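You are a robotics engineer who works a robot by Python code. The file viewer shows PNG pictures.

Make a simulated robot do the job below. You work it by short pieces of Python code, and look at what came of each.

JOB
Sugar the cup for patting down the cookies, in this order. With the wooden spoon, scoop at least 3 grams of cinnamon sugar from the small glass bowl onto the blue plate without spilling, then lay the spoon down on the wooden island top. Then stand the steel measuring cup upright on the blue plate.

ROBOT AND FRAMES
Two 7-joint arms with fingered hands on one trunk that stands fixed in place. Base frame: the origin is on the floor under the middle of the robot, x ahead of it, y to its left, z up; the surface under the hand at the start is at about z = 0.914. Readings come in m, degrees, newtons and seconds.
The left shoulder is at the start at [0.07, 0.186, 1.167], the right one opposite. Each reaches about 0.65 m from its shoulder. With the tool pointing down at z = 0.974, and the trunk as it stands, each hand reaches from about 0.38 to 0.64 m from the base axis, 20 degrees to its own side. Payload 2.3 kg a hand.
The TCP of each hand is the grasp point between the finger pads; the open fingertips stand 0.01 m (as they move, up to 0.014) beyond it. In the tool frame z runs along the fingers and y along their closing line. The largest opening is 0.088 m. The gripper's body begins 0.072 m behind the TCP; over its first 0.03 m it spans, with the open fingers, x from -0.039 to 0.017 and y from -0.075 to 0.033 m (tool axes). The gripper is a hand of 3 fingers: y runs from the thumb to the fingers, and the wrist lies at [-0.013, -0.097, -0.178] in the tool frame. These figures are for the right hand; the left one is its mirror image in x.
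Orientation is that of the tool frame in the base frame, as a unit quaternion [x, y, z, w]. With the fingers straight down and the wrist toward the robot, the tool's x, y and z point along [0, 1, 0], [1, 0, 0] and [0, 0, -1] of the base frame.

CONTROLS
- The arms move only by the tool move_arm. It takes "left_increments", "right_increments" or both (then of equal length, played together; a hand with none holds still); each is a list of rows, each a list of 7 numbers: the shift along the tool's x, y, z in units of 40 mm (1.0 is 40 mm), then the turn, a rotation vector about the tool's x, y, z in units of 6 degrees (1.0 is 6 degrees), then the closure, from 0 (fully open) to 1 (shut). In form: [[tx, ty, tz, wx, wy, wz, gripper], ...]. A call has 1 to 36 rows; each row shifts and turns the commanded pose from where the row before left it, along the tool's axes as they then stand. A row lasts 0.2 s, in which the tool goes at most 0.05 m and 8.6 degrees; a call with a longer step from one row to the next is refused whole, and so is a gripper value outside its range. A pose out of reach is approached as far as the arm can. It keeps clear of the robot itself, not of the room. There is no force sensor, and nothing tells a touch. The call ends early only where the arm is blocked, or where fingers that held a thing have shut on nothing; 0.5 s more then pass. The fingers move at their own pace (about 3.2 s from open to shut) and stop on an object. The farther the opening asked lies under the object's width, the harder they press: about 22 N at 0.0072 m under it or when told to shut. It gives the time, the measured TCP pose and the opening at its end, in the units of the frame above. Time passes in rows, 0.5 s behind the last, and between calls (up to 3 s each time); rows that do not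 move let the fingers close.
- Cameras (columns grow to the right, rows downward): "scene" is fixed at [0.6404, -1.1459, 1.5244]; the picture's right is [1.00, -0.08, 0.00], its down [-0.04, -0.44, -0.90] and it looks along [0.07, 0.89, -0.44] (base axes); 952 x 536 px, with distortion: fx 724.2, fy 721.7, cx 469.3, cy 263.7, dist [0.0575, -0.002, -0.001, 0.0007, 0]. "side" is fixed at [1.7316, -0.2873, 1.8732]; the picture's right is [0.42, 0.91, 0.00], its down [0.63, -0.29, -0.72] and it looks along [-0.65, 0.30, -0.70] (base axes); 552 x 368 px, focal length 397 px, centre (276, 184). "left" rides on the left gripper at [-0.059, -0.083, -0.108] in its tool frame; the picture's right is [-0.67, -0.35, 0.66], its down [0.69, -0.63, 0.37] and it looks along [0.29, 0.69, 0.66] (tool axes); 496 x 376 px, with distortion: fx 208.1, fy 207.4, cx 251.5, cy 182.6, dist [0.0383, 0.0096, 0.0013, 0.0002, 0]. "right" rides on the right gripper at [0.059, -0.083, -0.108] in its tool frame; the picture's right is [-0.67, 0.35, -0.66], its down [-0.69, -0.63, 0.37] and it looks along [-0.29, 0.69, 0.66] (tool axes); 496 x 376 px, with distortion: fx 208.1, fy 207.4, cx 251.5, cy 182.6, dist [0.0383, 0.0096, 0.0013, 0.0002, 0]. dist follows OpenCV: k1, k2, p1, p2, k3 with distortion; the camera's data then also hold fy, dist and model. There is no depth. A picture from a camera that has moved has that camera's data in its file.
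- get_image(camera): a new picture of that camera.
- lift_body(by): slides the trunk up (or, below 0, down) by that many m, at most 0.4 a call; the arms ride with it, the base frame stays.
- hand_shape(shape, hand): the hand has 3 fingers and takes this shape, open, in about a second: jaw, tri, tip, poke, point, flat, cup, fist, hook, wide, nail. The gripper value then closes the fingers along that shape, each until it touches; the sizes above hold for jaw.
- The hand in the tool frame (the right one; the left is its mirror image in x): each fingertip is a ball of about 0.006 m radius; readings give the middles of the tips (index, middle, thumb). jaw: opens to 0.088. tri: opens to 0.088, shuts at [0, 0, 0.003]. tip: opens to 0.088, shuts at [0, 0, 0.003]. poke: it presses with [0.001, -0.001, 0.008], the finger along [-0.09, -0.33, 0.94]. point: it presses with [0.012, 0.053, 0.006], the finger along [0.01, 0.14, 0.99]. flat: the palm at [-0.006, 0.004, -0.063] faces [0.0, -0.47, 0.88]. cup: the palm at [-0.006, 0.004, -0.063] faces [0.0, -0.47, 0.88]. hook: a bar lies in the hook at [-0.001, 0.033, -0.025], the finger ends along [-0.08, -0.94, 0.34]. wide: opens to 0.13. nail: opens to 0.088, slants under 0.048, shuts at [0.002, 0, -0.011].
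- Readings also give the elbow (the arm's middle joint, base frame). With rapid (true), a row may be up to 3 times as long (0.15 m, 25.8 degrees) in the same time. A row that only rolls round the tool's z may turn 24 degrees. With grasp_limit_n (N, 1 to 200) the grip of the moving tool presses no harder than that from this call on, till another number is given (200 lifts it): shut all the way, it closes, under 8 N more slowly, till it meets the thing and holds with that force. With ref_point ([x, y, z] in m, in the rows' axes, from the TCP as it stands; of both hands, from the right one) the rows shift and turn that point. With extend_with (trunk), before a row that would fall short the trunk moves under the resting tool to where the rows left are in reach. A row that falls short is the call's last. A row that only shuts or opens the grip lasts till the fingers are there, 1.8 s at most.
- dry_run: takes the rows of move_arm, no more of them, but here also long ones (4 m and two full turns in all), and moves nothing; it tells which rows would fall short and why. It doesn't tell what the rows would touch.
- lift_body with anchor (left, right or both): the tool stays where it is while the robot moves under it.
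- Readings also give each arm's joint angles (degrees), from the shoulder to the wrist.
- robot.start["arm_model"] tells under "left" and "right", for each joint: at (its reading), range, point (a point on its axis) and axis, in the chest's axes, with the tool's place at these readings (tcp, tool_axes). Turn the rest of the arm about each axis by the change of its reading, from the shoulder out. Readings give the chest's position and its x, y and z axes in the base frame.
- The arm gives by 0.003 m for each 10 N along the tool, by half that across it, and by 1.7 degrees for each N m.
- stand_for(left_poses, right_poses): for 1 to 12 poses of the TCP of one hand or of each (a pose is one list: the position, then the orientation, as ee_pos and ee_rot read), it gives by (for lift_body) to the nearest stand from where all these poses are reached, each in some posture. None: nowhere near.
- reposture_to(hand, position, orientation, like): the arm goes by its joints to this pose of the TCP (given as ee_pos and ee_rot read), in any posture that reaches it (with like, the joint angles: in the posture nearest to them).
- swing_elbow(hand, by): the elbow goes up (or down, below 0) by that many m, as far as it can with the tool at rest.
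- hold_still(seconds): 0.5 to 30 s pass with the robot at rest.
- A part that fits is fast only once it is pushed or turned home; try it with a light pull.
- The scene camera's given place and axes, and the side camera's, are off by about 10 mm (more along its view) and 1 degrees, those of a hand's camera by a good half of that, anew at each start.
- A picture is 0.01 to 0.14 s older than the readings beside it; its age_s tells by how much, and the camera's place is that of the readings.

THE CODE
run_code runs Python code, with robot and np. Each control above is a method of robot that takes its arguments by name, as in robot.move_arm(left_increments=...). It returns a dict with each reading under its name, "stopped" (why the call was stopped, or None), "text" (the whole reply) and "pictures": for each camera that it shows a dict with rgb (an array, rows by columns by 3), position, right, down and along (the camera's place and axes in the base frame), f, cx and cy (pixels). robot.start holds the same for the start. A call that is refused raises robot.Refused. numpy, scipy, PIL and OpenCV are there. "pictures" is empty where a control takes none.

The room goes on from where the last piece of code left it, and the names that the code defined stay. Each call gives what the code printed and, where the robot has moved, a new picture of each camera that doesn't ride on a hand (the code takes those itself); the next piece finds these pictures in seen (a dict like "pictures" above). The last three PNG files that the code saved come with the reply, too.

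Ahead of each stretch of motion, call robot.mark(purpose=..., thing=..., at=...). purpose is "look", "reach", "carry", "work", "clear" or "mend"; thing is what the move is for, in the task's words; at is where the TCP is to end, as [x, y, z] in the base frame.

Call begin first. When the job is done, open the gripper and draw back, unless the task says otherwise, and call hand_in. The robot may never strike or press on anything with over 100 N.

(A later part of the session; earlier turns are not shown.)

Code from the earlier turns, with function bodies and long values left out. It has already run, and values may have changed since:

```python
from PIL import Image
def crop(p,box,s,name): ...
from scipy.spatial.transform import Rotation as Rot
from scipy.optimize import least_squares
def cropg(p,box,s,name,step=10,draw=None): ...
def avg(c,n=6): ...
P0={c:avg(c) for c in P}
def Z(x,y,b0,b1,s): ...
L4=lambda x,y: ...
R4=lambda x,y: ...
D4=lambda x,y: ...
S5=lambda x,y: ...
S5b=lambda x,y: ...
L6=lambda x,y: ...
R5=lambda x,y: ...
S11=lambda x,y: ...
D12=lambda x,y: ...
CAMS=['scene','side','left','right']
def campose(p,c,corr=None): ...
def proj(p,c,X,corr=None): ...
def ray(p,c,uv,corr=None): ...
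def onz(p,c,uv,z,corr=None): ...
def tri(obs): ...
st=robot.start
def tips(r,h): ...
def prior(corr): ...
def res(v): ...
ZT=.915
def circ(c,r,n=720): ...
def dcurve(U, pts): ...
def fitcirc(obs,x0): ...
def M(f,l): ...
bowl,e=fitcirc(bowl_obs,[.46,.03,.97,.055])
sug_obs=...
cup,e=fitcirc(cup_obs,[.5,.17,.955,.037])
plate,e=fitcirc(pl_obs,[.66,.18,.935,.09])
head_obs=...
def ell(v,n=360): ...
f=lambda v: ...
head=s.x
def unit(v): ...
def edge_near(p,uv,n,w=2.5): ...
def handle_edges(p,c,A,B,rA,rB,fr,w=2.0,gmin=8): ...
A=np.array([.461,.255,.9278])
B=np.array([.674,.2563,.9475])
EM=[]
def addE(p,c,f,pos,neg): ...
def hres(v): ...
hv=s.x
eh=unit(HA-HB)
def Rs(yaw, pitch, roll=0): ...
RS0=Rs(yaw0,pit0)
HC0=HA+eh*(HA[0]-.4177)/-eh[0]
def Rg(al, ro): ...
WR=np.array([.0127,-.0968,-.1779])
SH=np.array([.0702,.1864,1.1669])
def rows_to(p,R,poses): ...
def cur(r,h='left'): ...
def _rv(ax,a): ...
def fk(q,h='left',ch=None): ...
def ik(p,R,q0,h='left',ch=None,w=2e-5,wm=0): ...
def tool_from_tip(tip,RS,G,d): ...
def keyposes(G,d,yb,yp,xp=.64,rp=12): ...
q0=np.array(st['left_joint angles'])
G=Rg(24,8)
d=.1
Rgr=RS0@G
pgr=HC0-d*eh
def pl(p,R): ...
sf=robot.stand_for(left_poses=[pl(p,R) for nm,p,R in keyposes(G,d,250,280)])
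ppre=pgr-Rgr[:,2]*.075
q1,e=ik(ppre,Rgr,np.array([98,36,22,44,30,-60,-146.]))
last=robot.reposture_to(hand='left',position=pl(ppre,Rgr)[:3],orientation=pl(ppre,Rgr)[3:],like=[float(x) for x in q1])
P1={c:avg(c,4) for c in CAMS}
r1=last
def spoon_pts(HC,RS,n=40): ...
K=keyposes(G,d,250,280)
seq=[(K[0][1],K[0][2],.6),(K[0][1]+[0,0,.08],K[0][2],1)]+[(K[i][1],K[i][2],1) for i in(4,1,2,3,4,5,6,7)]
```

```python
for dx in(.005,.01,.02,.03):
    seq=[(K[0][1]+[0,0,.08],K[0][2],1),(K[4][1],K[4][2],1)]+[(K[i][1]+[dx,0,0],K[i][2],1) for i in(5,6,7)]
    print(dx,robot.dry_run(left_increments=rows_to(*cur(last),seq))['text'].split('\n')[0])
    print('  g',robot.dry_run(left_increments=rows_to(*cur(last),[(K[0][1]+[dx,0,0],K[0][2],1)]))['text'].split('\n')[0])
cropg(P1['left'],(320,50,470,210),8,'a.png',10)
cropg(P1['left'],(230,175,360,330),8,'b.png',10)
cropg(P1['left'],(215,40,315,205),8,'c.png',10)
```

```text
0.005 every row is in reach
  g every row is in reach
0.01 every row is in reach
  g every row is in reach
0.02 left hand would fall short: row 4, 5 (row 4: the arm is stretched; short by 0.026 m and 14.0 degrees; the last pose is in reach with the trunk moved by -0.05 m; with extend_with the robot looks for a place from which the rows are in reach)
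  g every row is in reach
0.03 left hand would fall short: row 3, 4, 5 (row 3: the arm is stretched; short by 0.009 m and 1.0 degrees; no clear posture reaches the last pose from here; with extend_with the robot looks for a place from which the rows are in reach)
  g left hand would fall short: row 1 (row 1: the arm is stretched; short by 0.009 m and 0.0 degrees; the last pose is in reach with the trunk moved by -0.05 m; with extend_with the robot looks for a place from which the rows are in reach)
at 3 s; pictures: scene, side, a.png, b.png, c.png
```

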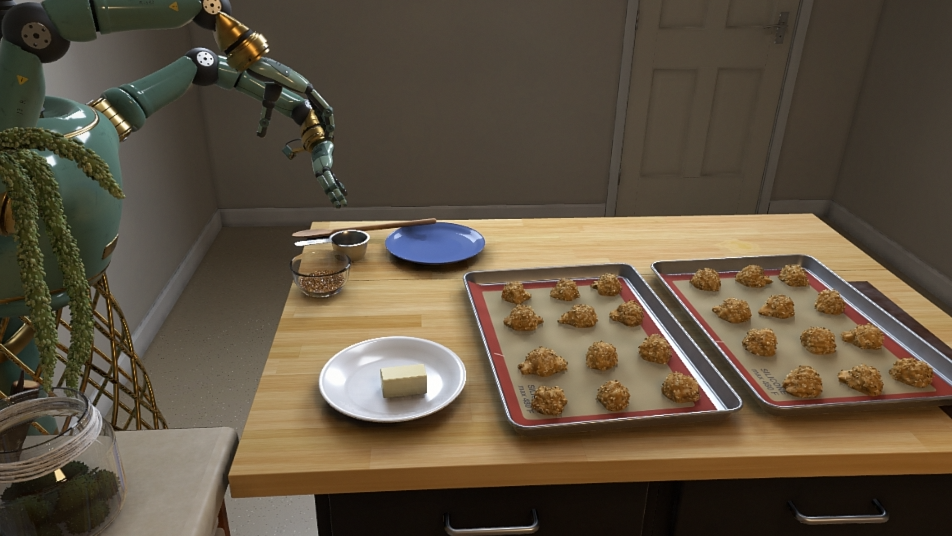

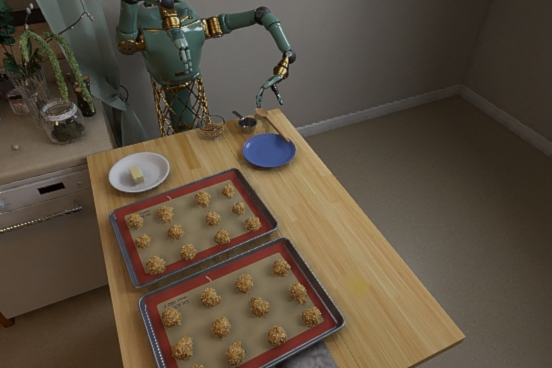

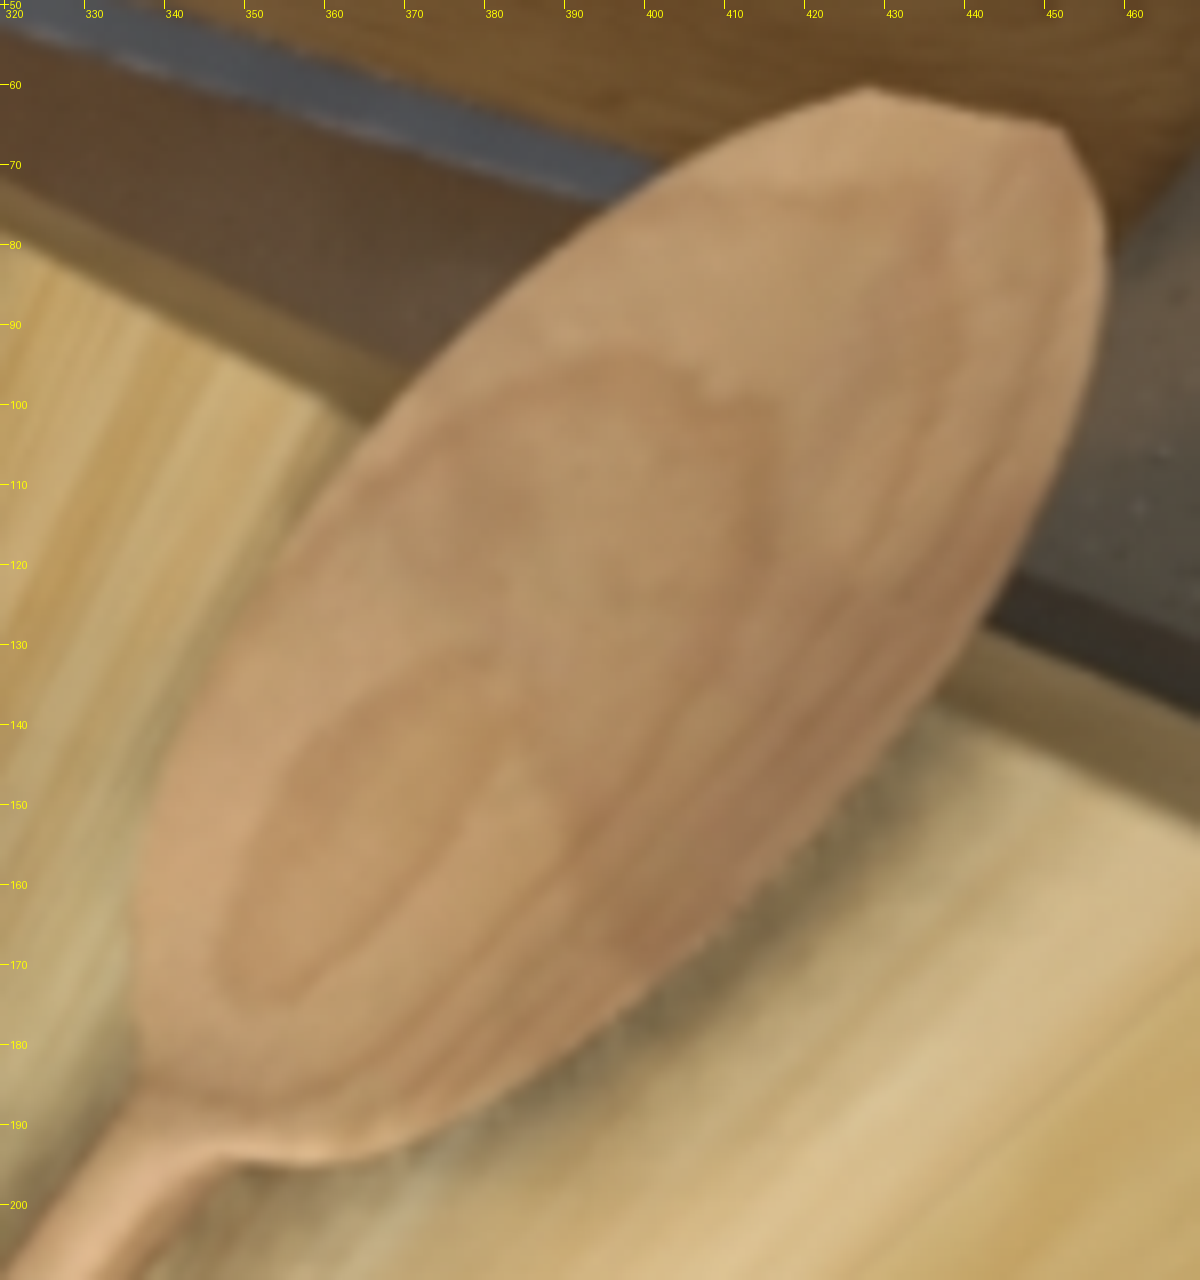

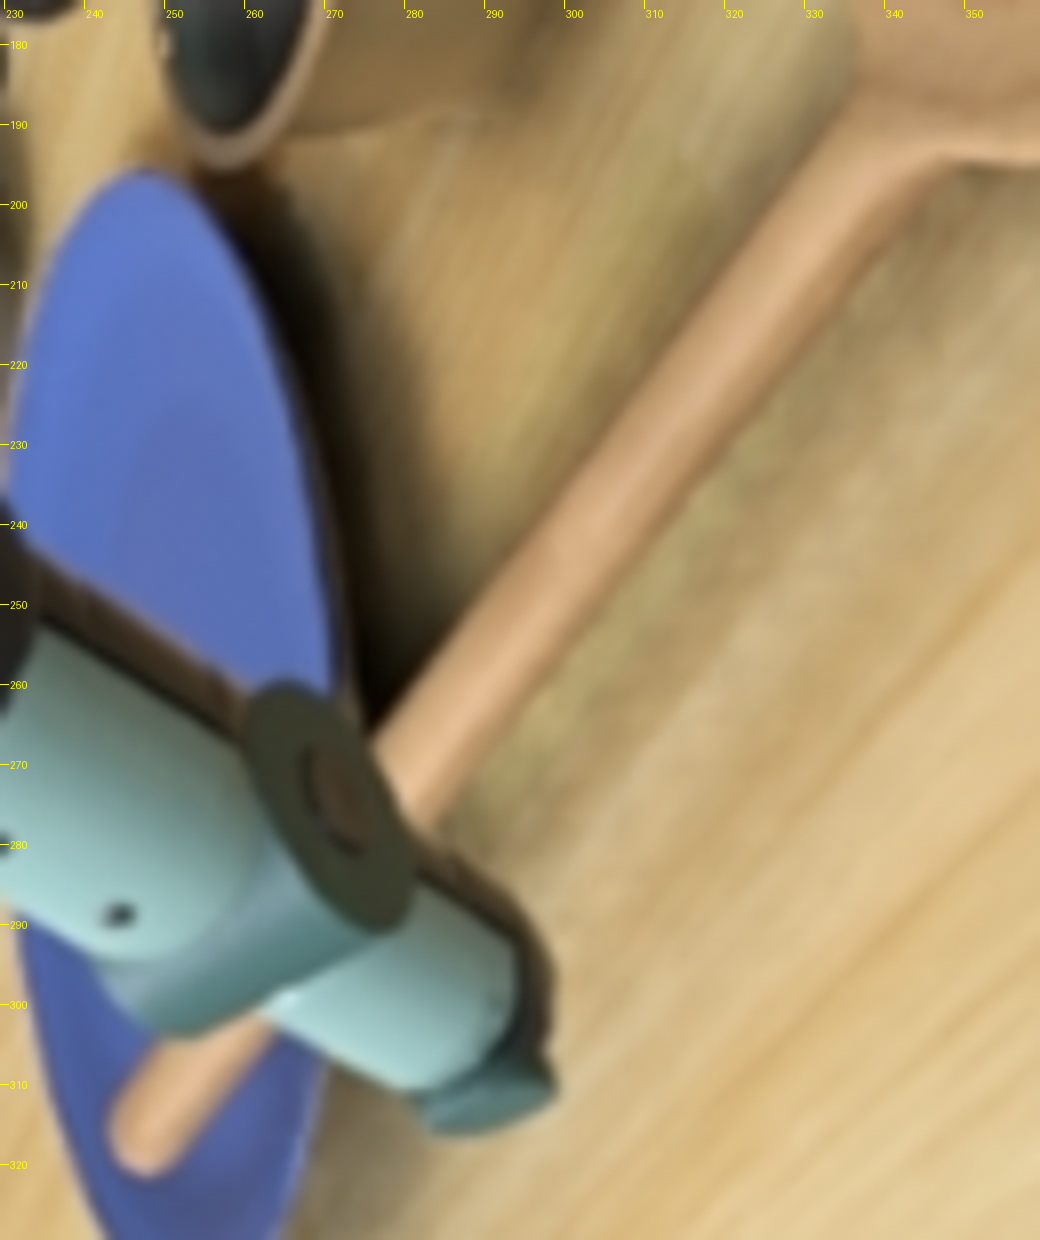

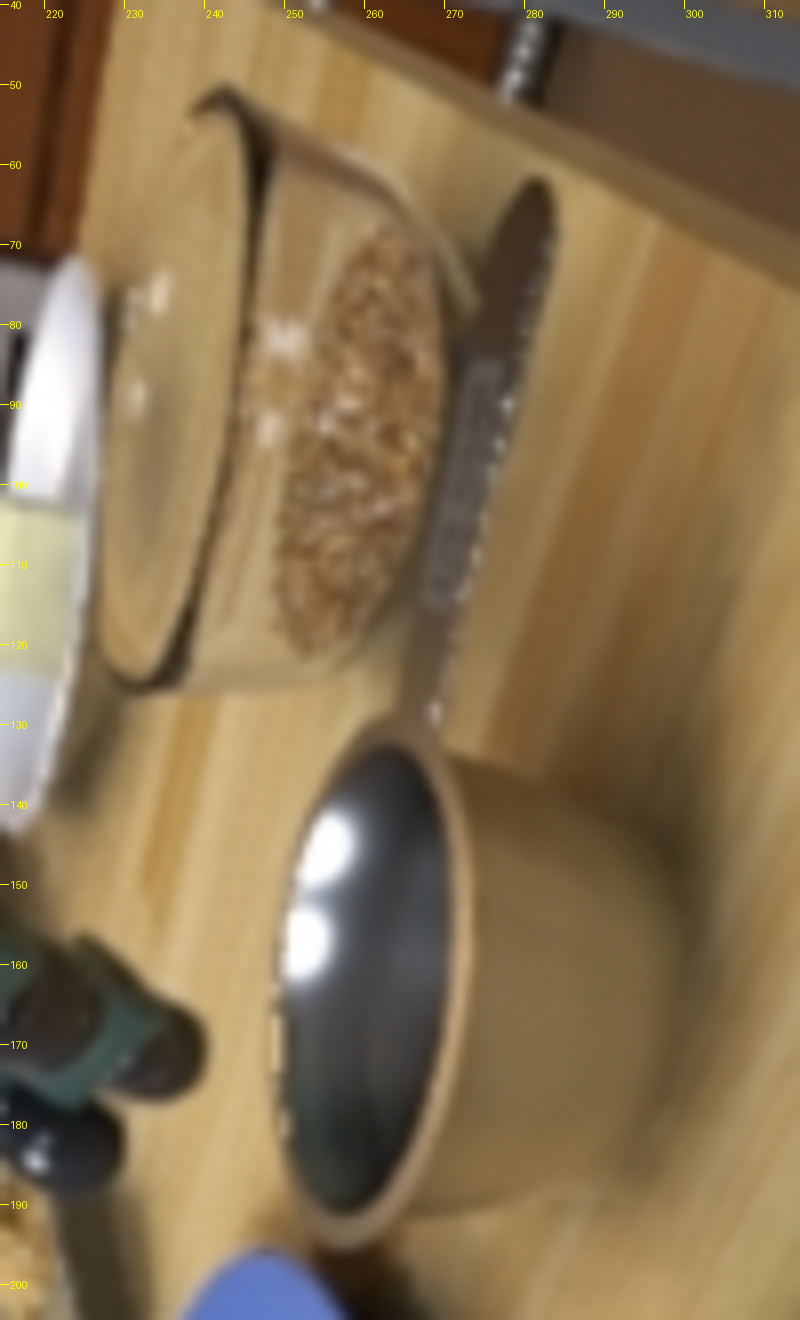

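```python
addE(P1['left'],'left',lambda x,y:Z(x,y,230,175,8),[(800,150),(700,295),(600,432),(500,568),(430,657),(385,718),(150,1048),(118,1095)],[(900,235),(800,355),(700,482),(600,612),(500,742),(450,805),(265,1055),(220,1110),(185,1152)])
s=least_squares(hres,hv,x_scale=.001);hv=s.x;print(hv,np.sqrt(np.mean(s.fun**2)),s.fun[-17:])
H8=lambda x,y:Z(x,y,320,50,8)
head_obs2=head_obs+[(P1['left'],'left',M(H8,[(866,87),(1060,127),(1104,215),(1105,310),(1075,430),(1020,560),(985,622),(900,730),(800,850),(700,942),(560,1060),(420,1142),(310,1166),(133,1000),(135,890),(175,750),(260,590),(370,430),(470,325),(600,212),(720,140)]))]
f=lambda v:np.concatenate([dcurve(proj(p,c,ell(v)),pts) for p,c,pts in head_obs2])
s=least_squares(f,head,x_scale=[.001]*3+[.02]*3+[.001,.001,.05]);head2=s.x;print('head',head2,np.degrees(head2[3:6]),np.sqrt(np.mean(s.fun**2)),s.fun[-21:])
L3=lambda x,y:Z(x,y,0,0,3)
print('C',proj(P1['left'],'left',[.4079,-.4513,.915]),L3(693,92))
print('block corner',tri([(P1['left'],'left',L3(1255,661)),(P0['left'],'left',L6(425,963)),(P0['side'],'side',D12(1010,178))]))
print('cup tip',proj(P1['left'],'left',[0.4026,0.1342,0.9539]),Z(535,177,215,40,8))
print('end',proj(P1['left'],'left',[0.674,hv[2],hv[3]]),Z(140,1150,230,175,8))
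t1=tips(r1,'left');print(t1)
cropg(P1['scene'],(300,160,370,220),12,'a.png',10,draw=[(proj(P1['scene'],'scene',t1),(255,0,0))])
cropg(P1['side'],(240,70,300,120),14,'b.png',10,draw=[(proj(P1['side'],'side',t1),(255,0,0))])
```

```text
[0.2549 0.9273 0.2578 0.9459 0.0001 0.0047] 9.85494523683336 [-11.2207 -11.6641 -13.1905 -15.1631 -17.5637 -18.7748 -25.4022 -26.2702  12.9682  12.7654  13.2991  14.1839  15.0688  15.2206  18.3586  18.1784  17.8667]
head [ 0.4175  0.256   0.9257 -0.0219 -0.0584 -0.1191  0.043   0.0245 -0.046 ] [-1.2574 -3.3462 -6.8233] 0.4398181063968104 [-0.0967  0.1538  0.2962  0.1643  0.0171  0.3233  0.3852 -0.7274 -0.5583 -1.0098  0.0558  0.9569  0.3265 -1.0139  0.0554  0.5176  0.0798  0.4139  0.0334
  0.2429 -0.048 ]
C [[230.1421  30.9891]] [230.5     30.1667]
block corner (array([0.4444, 0.2985, 0.9156]), array([-0.0087,  0.1211,  0.2395,  0.0333, -0.371 , -0.2369]))
cup tip [[281.8984  63.2621]] [281.375  61.625]
end [[248.2678 318.1404]] [247.   318.25]
[[0.48   0.2164 0.9992]
 [0.4925 0.2165 1.0057]
 [0.4833 0.3155 0.9877]]
at 3 s; pictures: a.png, b.png
```

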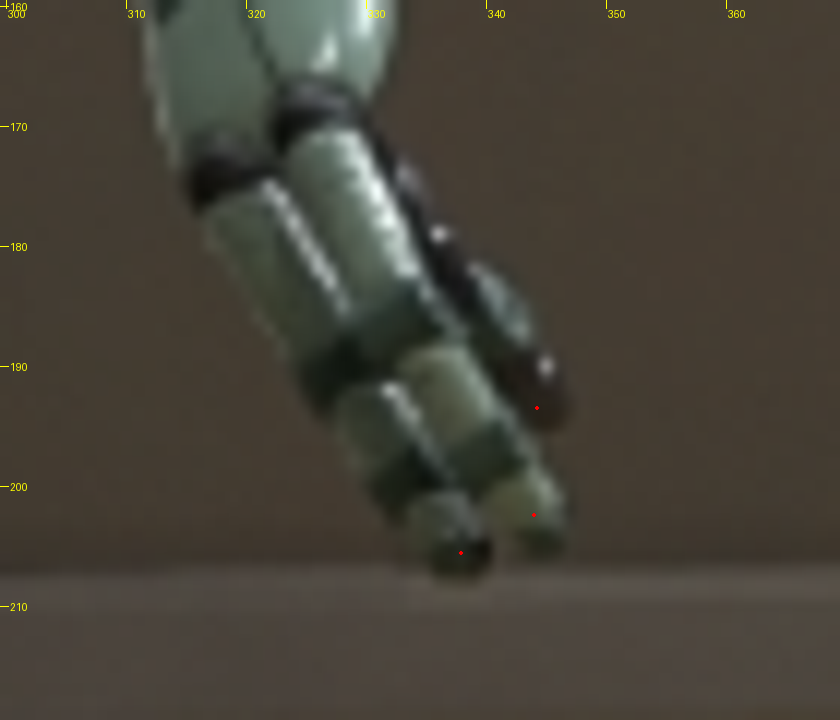

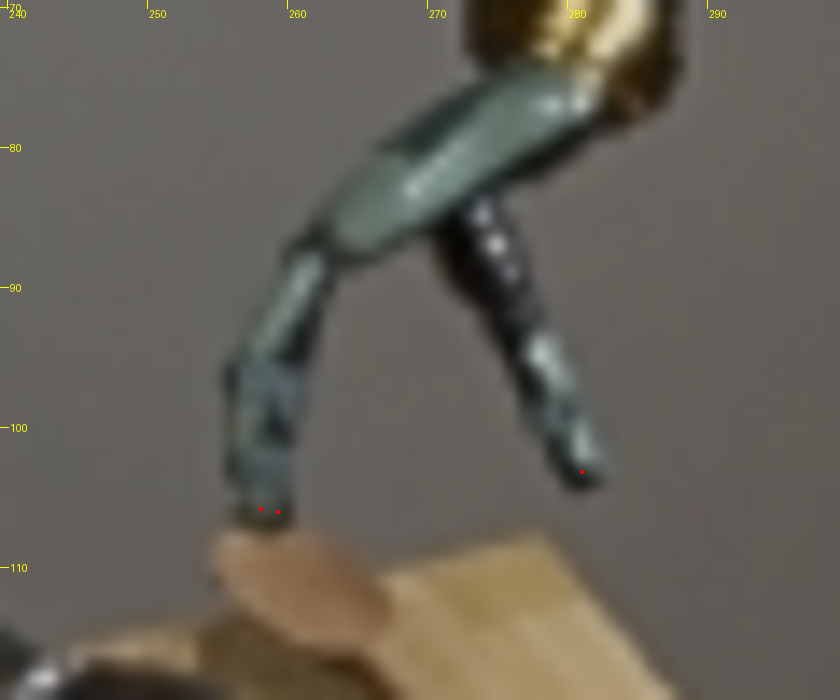

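```python
EM=[(p,c,(-sg if p is P1['left'] else sg),e) for p,c,sg,e in EM]
s=least_squares(hres,[0.255,0.9264,0.2576,0.9468,0.0046,0.0064],x_scale=.001);hv=s.x;rms=np.sqrt(np.mean(s.fun**2));print(hv,rms)
assert rms<1.2
HA=np.array([A[0],hv[0],hv[1]]);HB=np.array([B[0],hv[2],hv[3]]);eh=unit(HA-HB)
yaw0=np.degrees(np.arctan2(eh[1],eh[0]))%360;pit0=np.degrees(np.arcsin(-eh[2]))
RS0=Rs(yaw0,pit0);HC0=HA+eh*(HA[0]-.4175)/-eh[0]
G=Rg(24,12);Rgr=RS0@G;pgr=HC0-d*eh+.002*Rgr[:,2];print(yaw0,pit0,HC0,pgr)
from scipy.spatial.transform import Slerp
def slerp(R0,R1,s): return R0@Rot.from_rotvec(s*Rot.from_matrix(R0.T@R1).as_rotvec()).as_matrix()
def ss(t): t=np.clip(t,0,1); return t*t*(3-2*t)
def line(p0,R0,p1,R1,n,g,ease=ss):
    return [(p0+(p1-p0)*ease((i+1)/n),slerp(R0,R1,ease((i+1)/n)),g) for i in range(n)]
def show(r,h='left'):
    print('stopped',r['stopped'],'t',r['t'],r[h+'_ee_pos'],r[h+'_ee_rot'],'gap',r[h+'_finger_gap'],r[h+'_fingertips'],r[h+'_joint angles'],r['chest position'])
def go(poses,h='left',base=None,**kw):
    global last
    p,R=base if base is not None else cur(last,h)
    rows=rows_to(p,R,poses)
    t=robot.dry_run(**{h+'_increments':rows})['text']
    if not t.startswith('every row'): print(t); raise RuntimeError('dry run')
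    last=robot.move_arm(**{h+'_increments':rows},**kw);show(last,h)
    p,R=cur(last,h);print('err mm',(p-poses[-1][0])*1e3,'deg',np.degrees(Rot.from_matrix(poses[-1][1].T@R).as_rotvec()))
p,R=cur(last)
robot.mark(purpose='reach',thing='wooden spoon',at=[float(x) for x in pgr])
go(line(p,R,pgr,Rgr,13,.70))
P2={c:avg(c,4) for c in CAMS};r2=last;print(tips(last,'left'))
cropg(P2['left'],(0,0,496,376),3,'a.png',20,draw=[(proj(P2['left'],'left',X),(255,0,0)) for X in [spoon_pts(HC0,RS0)[40:],ell(head2,50),tips(last,'left')]])
cropg(P2['scene'],(280,180,400,260),10,'b.png',10,draw=[(proj(P2['scene'],'scene',tips(last,'left')),(255,0,0))])
cropg(P2['side'],(240,85,310,145),14,'c.png',10,draw=[(proj(P2['side'],'side',tips(last,'left')),(255,0,0))])
```

```text
[0.2549 0.9264 0.2571 0.9476 0.005  0.0064] 0.9844200612896035
180.58716706022852 5.669816882311303 [0.4175 0.2545 0.9221] [0.518  0.2551 0.9303]
stopped None t 6.5 [0.5186, 0.257, 0.9298] [0.962, 0.021, 0.253, 0.103] gap 0.0245 [[-0.0048, 0.0185, 0.0027], [0.0087, 0.0194, 0.0045], [-0.0002, -0.0204, 0.0027]] [95.1, 37.9, 26.7, 41.0, 29.3, -64.2, -147.1] [0.0072, 0.0029, 1.1673]
err mm [ 0.6046  1.8548 -0.4857] deg [-0.1255 -0.2683  0.0074]
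[[0.5155 0.238  0.929 ]
 [0.5282 0.238  0.9342]
 [0.52   0.2764 0.9231]]
at 7 s; pictures: scene, side, a.png, b.png, c.png
```

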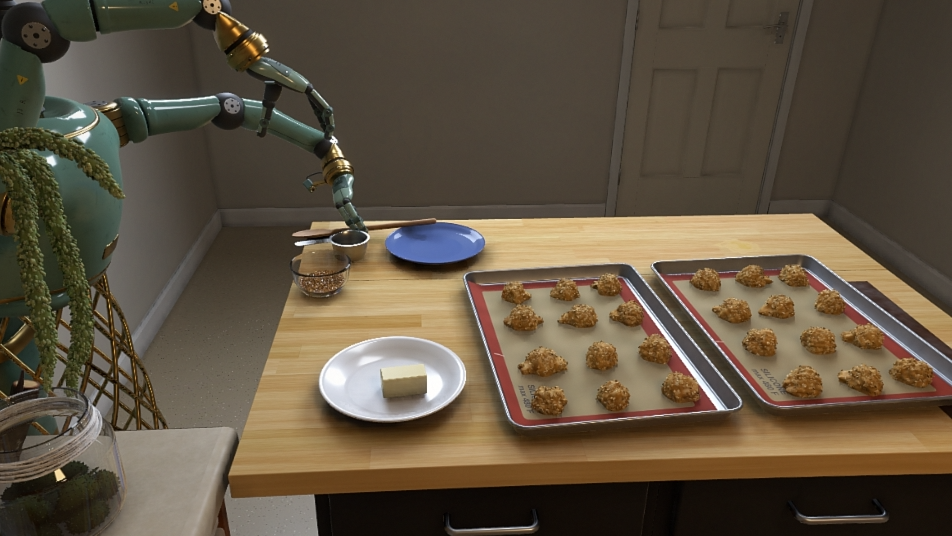

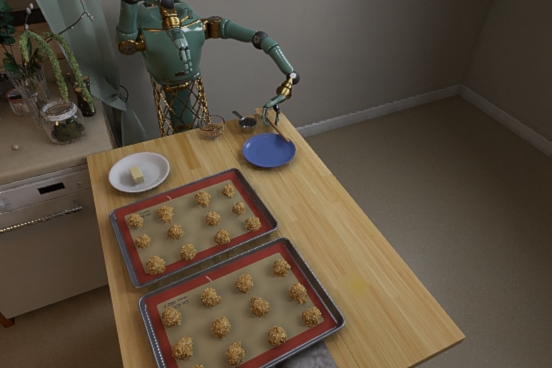

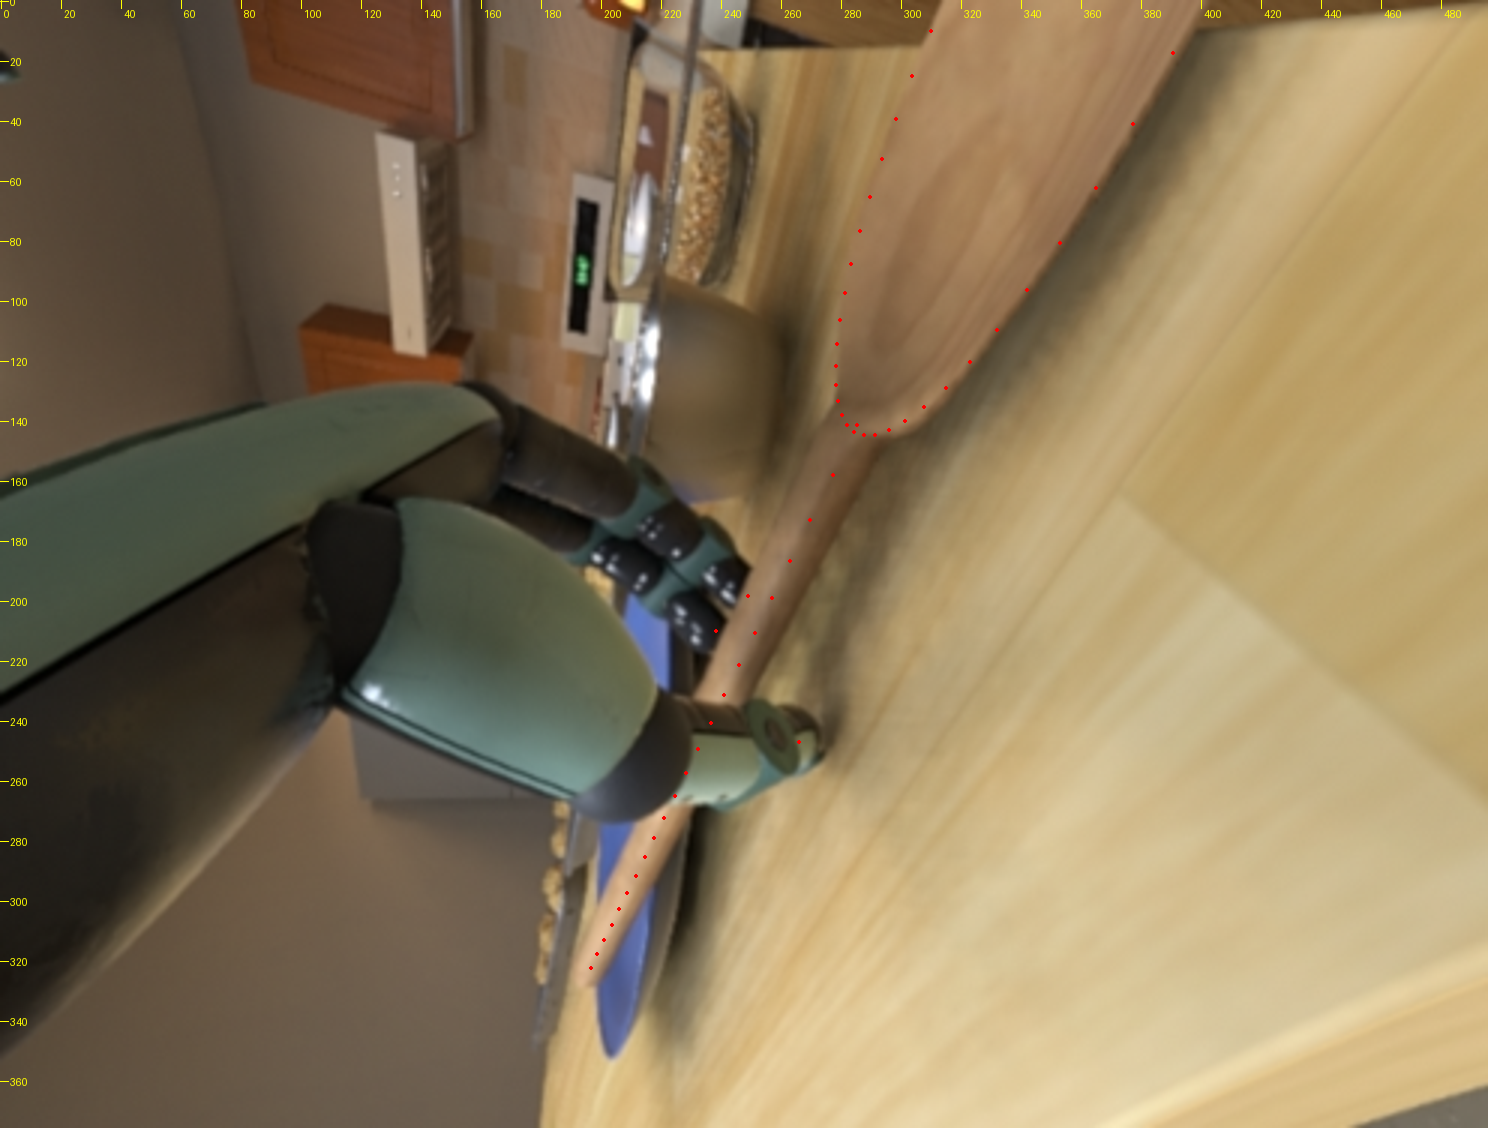

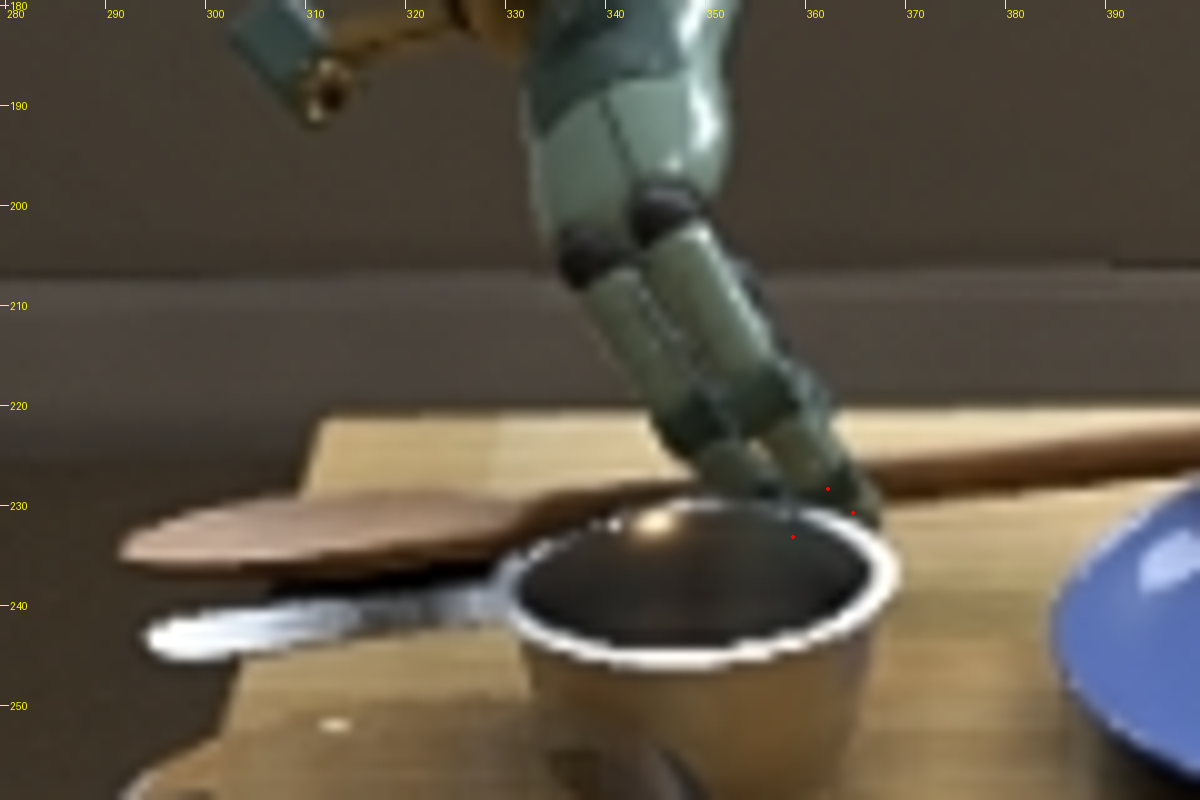

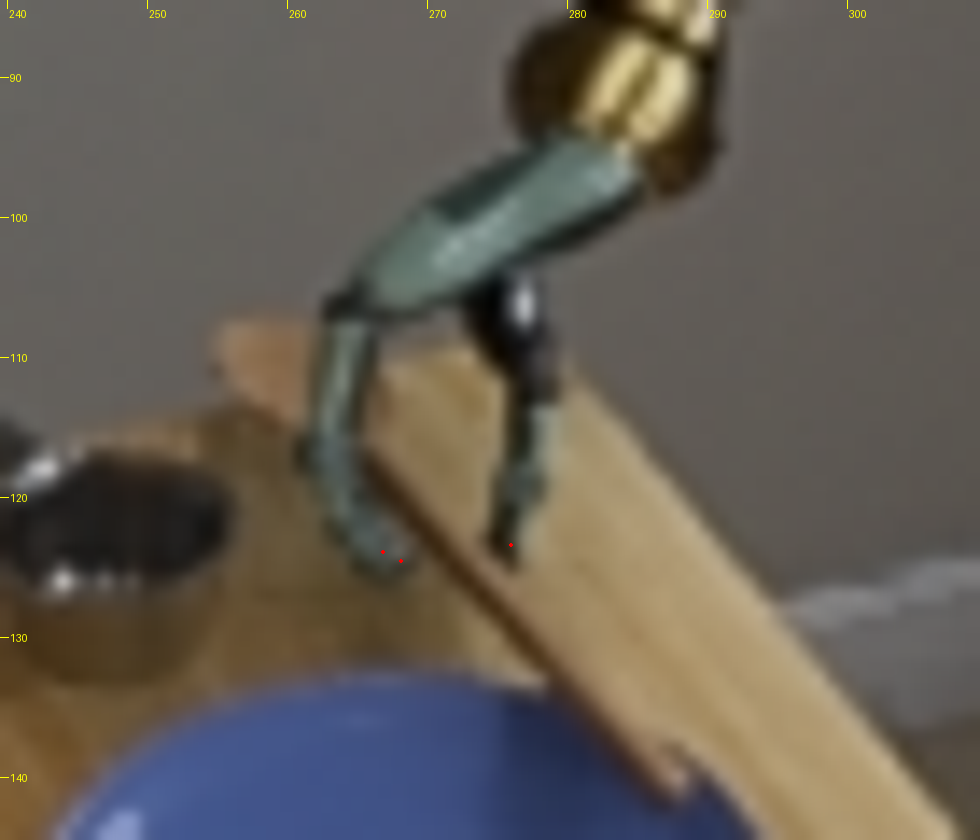

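```python
p,R=cur(last)
pg2=p+np.array([0,-.0012,.0006])
go([(pg2,R,1.)]+[(pg2,R,1.)]*2)
P3={c:avg(c,4) for c in CAMS};r3=last;print(tips(last,'left'))
cropg(P3['left'],(0,0,496,376),3,'a.png',20,draw=[(proj(P3['left'],'left',X),(255,0,0)) for X in [spoon_pts(HC0,RS0)[40:],ell(head2,50),tips(last,'left')]])
cropg(P3['scene'],(280,180,450,260),9,'b.png',10,draw=[(proj(P3['scene'],'scene',X),(255,0,0)) for X in [spoon_pts(HC0,RS0)[40:],ell(head2,30)]])
cropg(P2['left'],(190,0,270,110),12,'c.png',10)
```

```text
stopped None t 7.7 [0.5185, 0.2553, 0.9302] [0.962, 0.021, 0.253, 0.103] gap 0.0047 [[-0.0053, 0.0055, 0.0046], [0.0095, 0.0093, 0.003], [0.0005, -0.0121, 0.0034]] [95.4, 38.0, 26.6, 41.6, 29.2, -63.7, -147.1] [0.0059, 0.0029, 1.166]
err mm [-0.1 -0.5 -0.2] deg [0. 0. 0.]
[[0.5161 0.2486 0.9249]
 [0.5281 0.2465 0.9342]
 [0.5207 0.2665 0.925 ]]
at 8 s; pictures: scene, side, a.png, b.png, c.png
```

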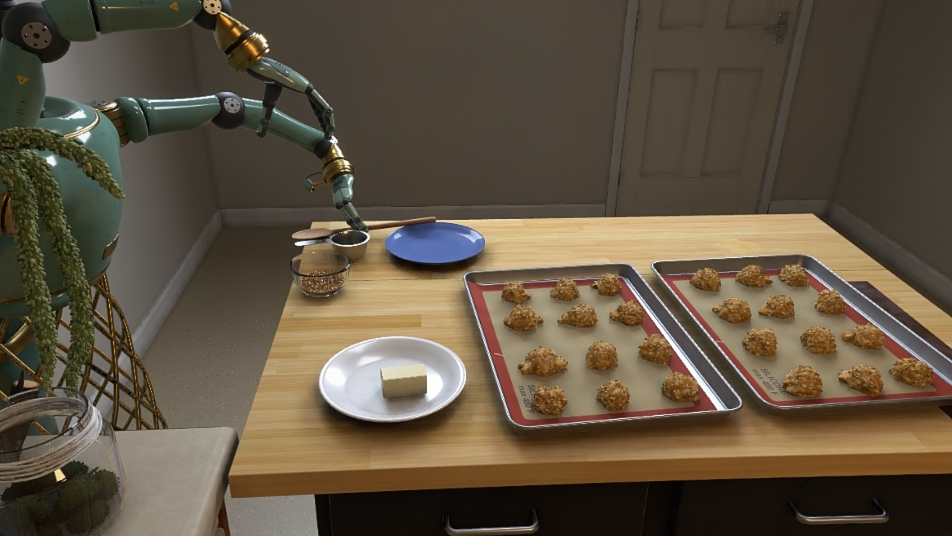

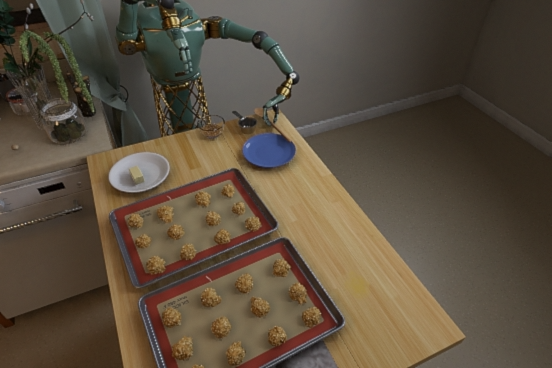

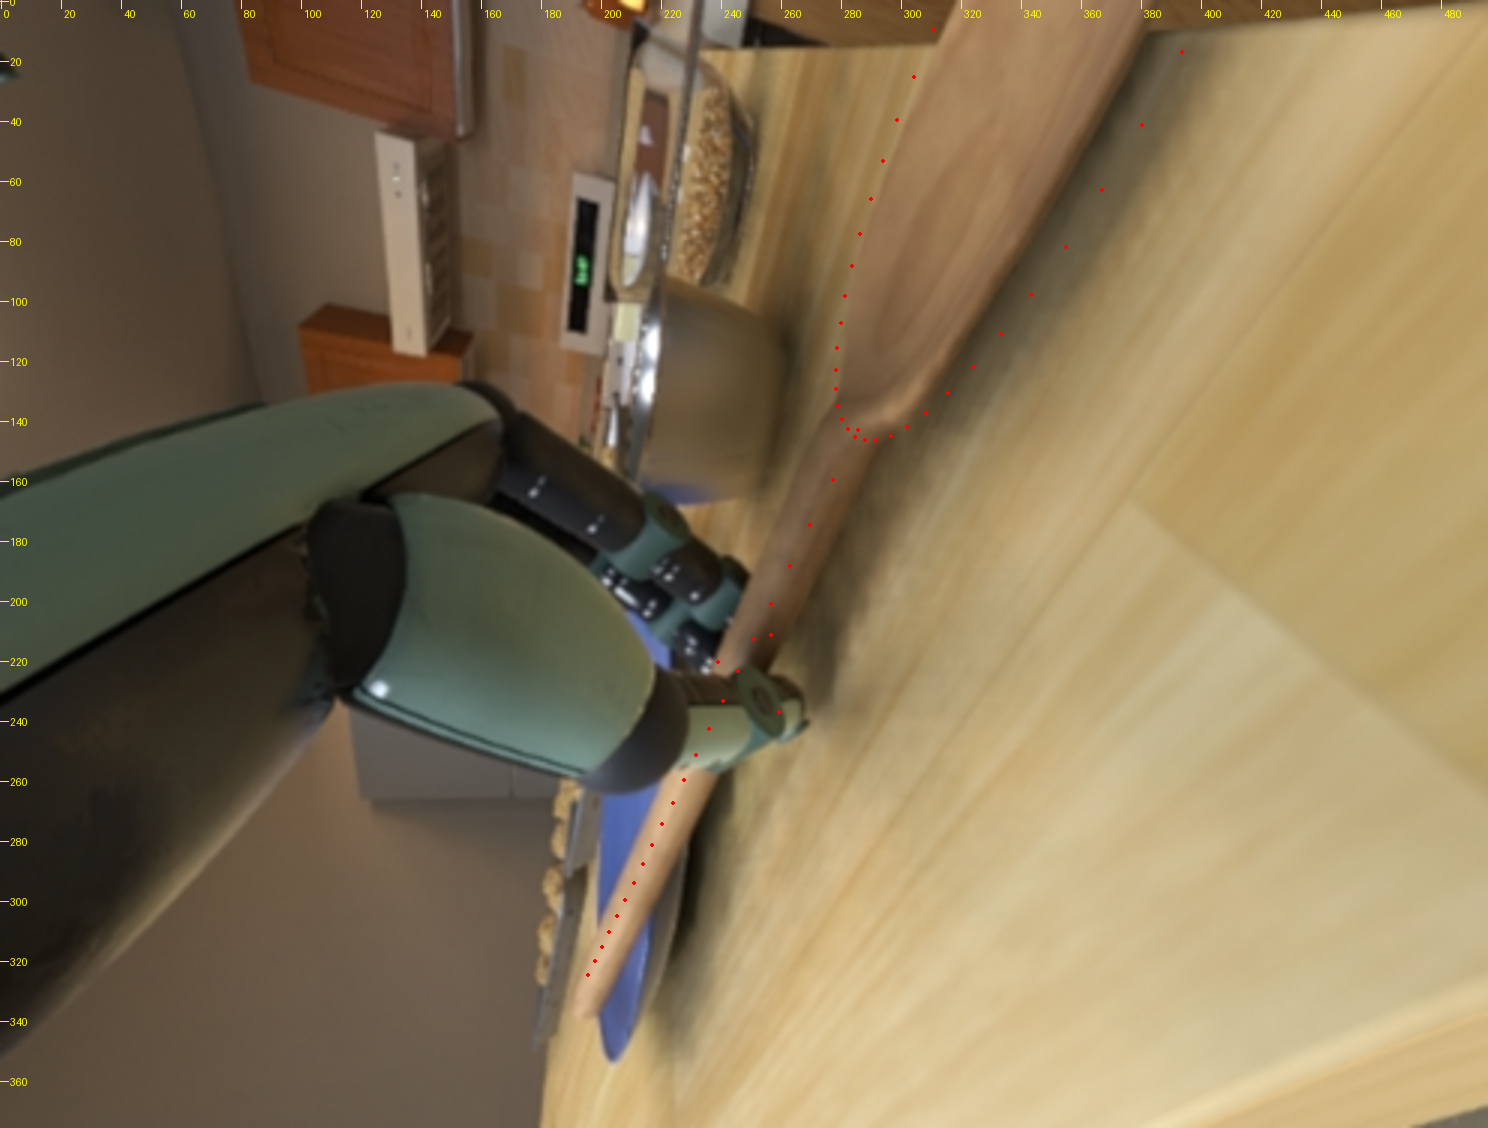

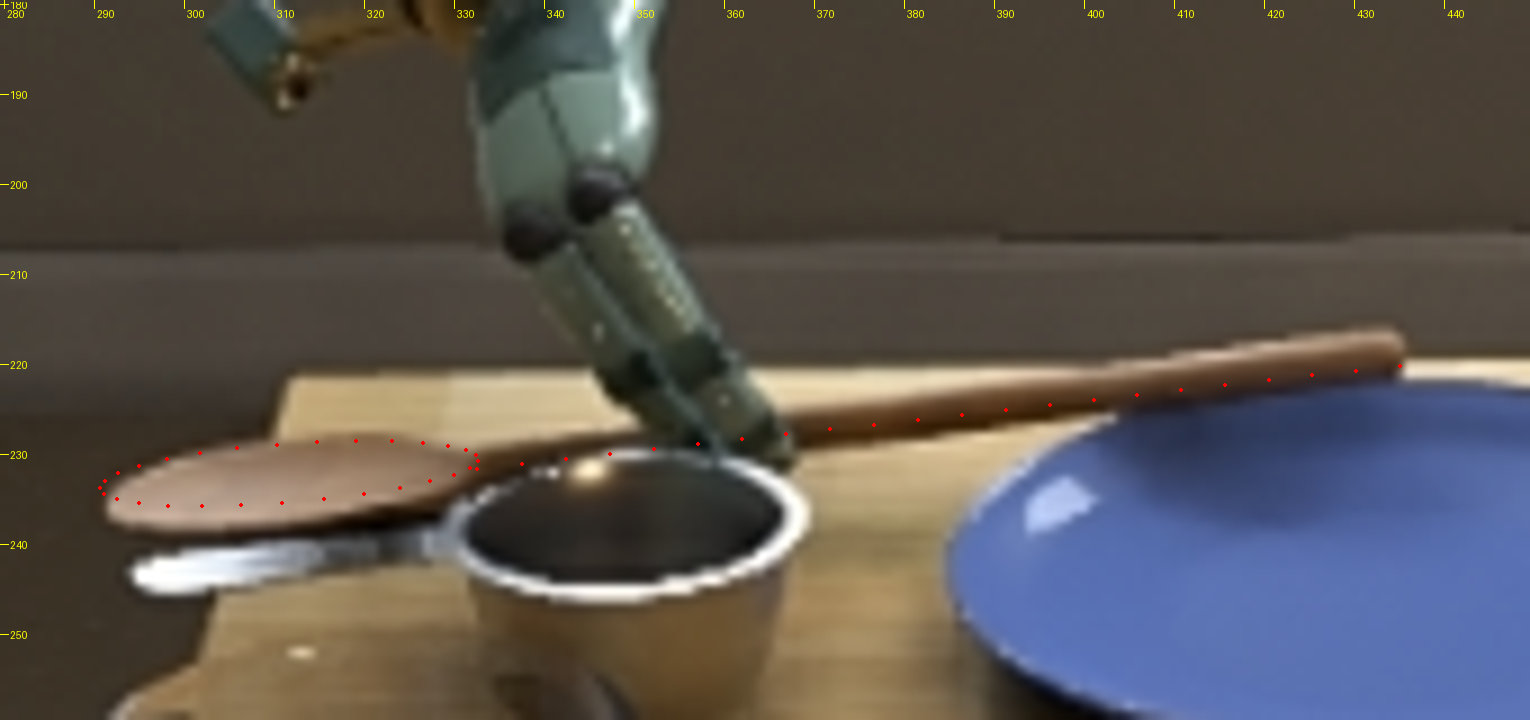

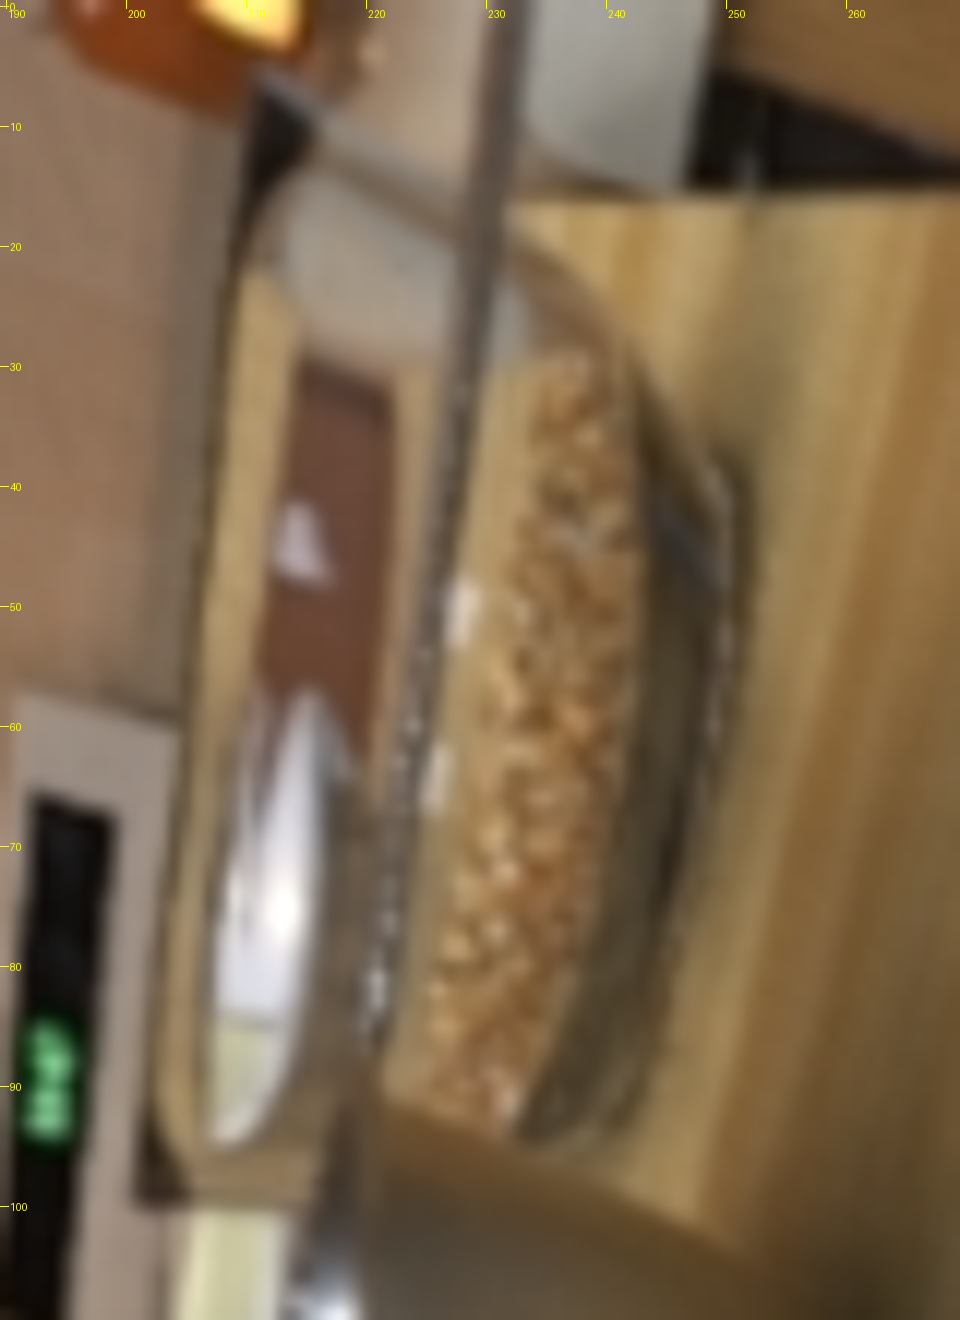

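```python
from scipy.spatial import ConvexHull
def hull(U):
    h=ConvexHull(U);v=U[h.vertices];return np.r_[v,v[:1]]
def rev(c,prof,n=90): return np.concatenate([circ([c[0],c[1],ZT+z],r,n)[:-1] for r,z in prof])
B12=lambda x,y:Z(x,y,190,0,12);B8=lambda x,y:Z(x,y,215,40,8)
outer_obs=[(P2['left'],'left',M(B12,[(262,62),(340,120),(430,175),(540,240),(600,305),(660,380),(730,480),(738,560),(725,700),(700,850),(665,990),(135,1200),(250,1210),(225,330),(180,700),(150,1000)])),
(P1['left'],'left',M(B8,[(228,85),(300,128),(380,165),(420,215),(475,295),(330,672),(270,690),(200,695),(130,692)])),
(P0['scene'],'scene',M(S11,[(108,660),(135,770),(160,860),(220,940),(320,1000),(470,1017),(600,985),(690,910),(750,830),(770,720),(782,620)]))]
def oprof(v): return [(v[2],0),(v[3],v[4]),(v[5],v[6]),(v[7],v[8])]
f=lambda v:np.r_[np.concatenate([dcurve(hull(proj(p,c,rev(v,oprof(v)))),pts) for p,c,pts in outer_obs]),(v[0]-.4645)/.0005,(v[1]-.022)/.0005,(v[4]-.015)/.01,(v[6]-.025)/.01]
s=least_squares(f,[.4645,.022,.03,.043,.015,.048,.025,.053,.053],x_scale=.001);ov=s.x;print(ov,np.sqrt(np.mean(s.fun**2)))
sug_obs2=[(P2['left'],'left',M(B12,[(535,400),(515,540),(485,680),(455,840),(428,990),(420,1080),(570,355),(605,365),(635,480),(640,600),(630,740),(605,880),(570,1000),(520,1110)])),
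(P1['left'],'left',M(B8,[(395,222),(425,260),(443,370),(420,500),(375,600),(320,660),(280,630),(278,520),(300,400),(335,280)])),
(P0['scene'],'scene',M(S11,[(240,905),(330,950),(450,965),(570,945),(660,895)]))]+sug_obs
def sprof(v): return [(v[2],v[3]),(v[4],v[5]),(v[4],v[6])]
f=lambda v:np.r_[np.concatenate([dcurve(hull(proj(p,c,rev(v,sprof(v)))),pts) for p,c,pts in sug_obs2]),(v[6]-v[5]-.002)/.002]
s=least_squares(f,[.4645,.022,.028,.008,.039,.016,.018],x_scale=.001);sv=s.x;print(sv,np.sqrt(np.mean(s.fun**2)))
dr=lambda P,c:[(hull(proj(P[c],c,rev(ov,oprof(ov),60))),(255,0,0)),(hull(proj(P[c],c,rev(sv,sprof(sv),60))),(0,255,0))]
cropg(P2['left'],(190,0,270,110),10,'a.png',10,draw=dr(P2,'left'))
cropg(P3['left'],(180,0,400,345),4,'b.png',10)
ims=[cropg(P3['side'],(245,100,300,145),14,None,10),cropg(P3['right'],(0,45,100,108),10,None,10)]
def cat(ims,name):
    W=sum(i.width for i in ims);H=max(i.height for i in ims);o=Image.new('RGB',(W,H));x=0
    for i in ims:o.paste(i,(x,0));x+=i.width
    o.save(name)
cat(ims,'c.png')
```

```text
[0.4638 0.0218 0.0293 0.0357 0.0029 0.0474 0.0217 0.0531 0.0539] 0.5898843733845764
[0.4639 0.0215 0.0308 0.0102 0.0398 0.0165 0.019 ] 0.604260394567881
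at 8 s; pictures: a.png, b.png, c.png
```

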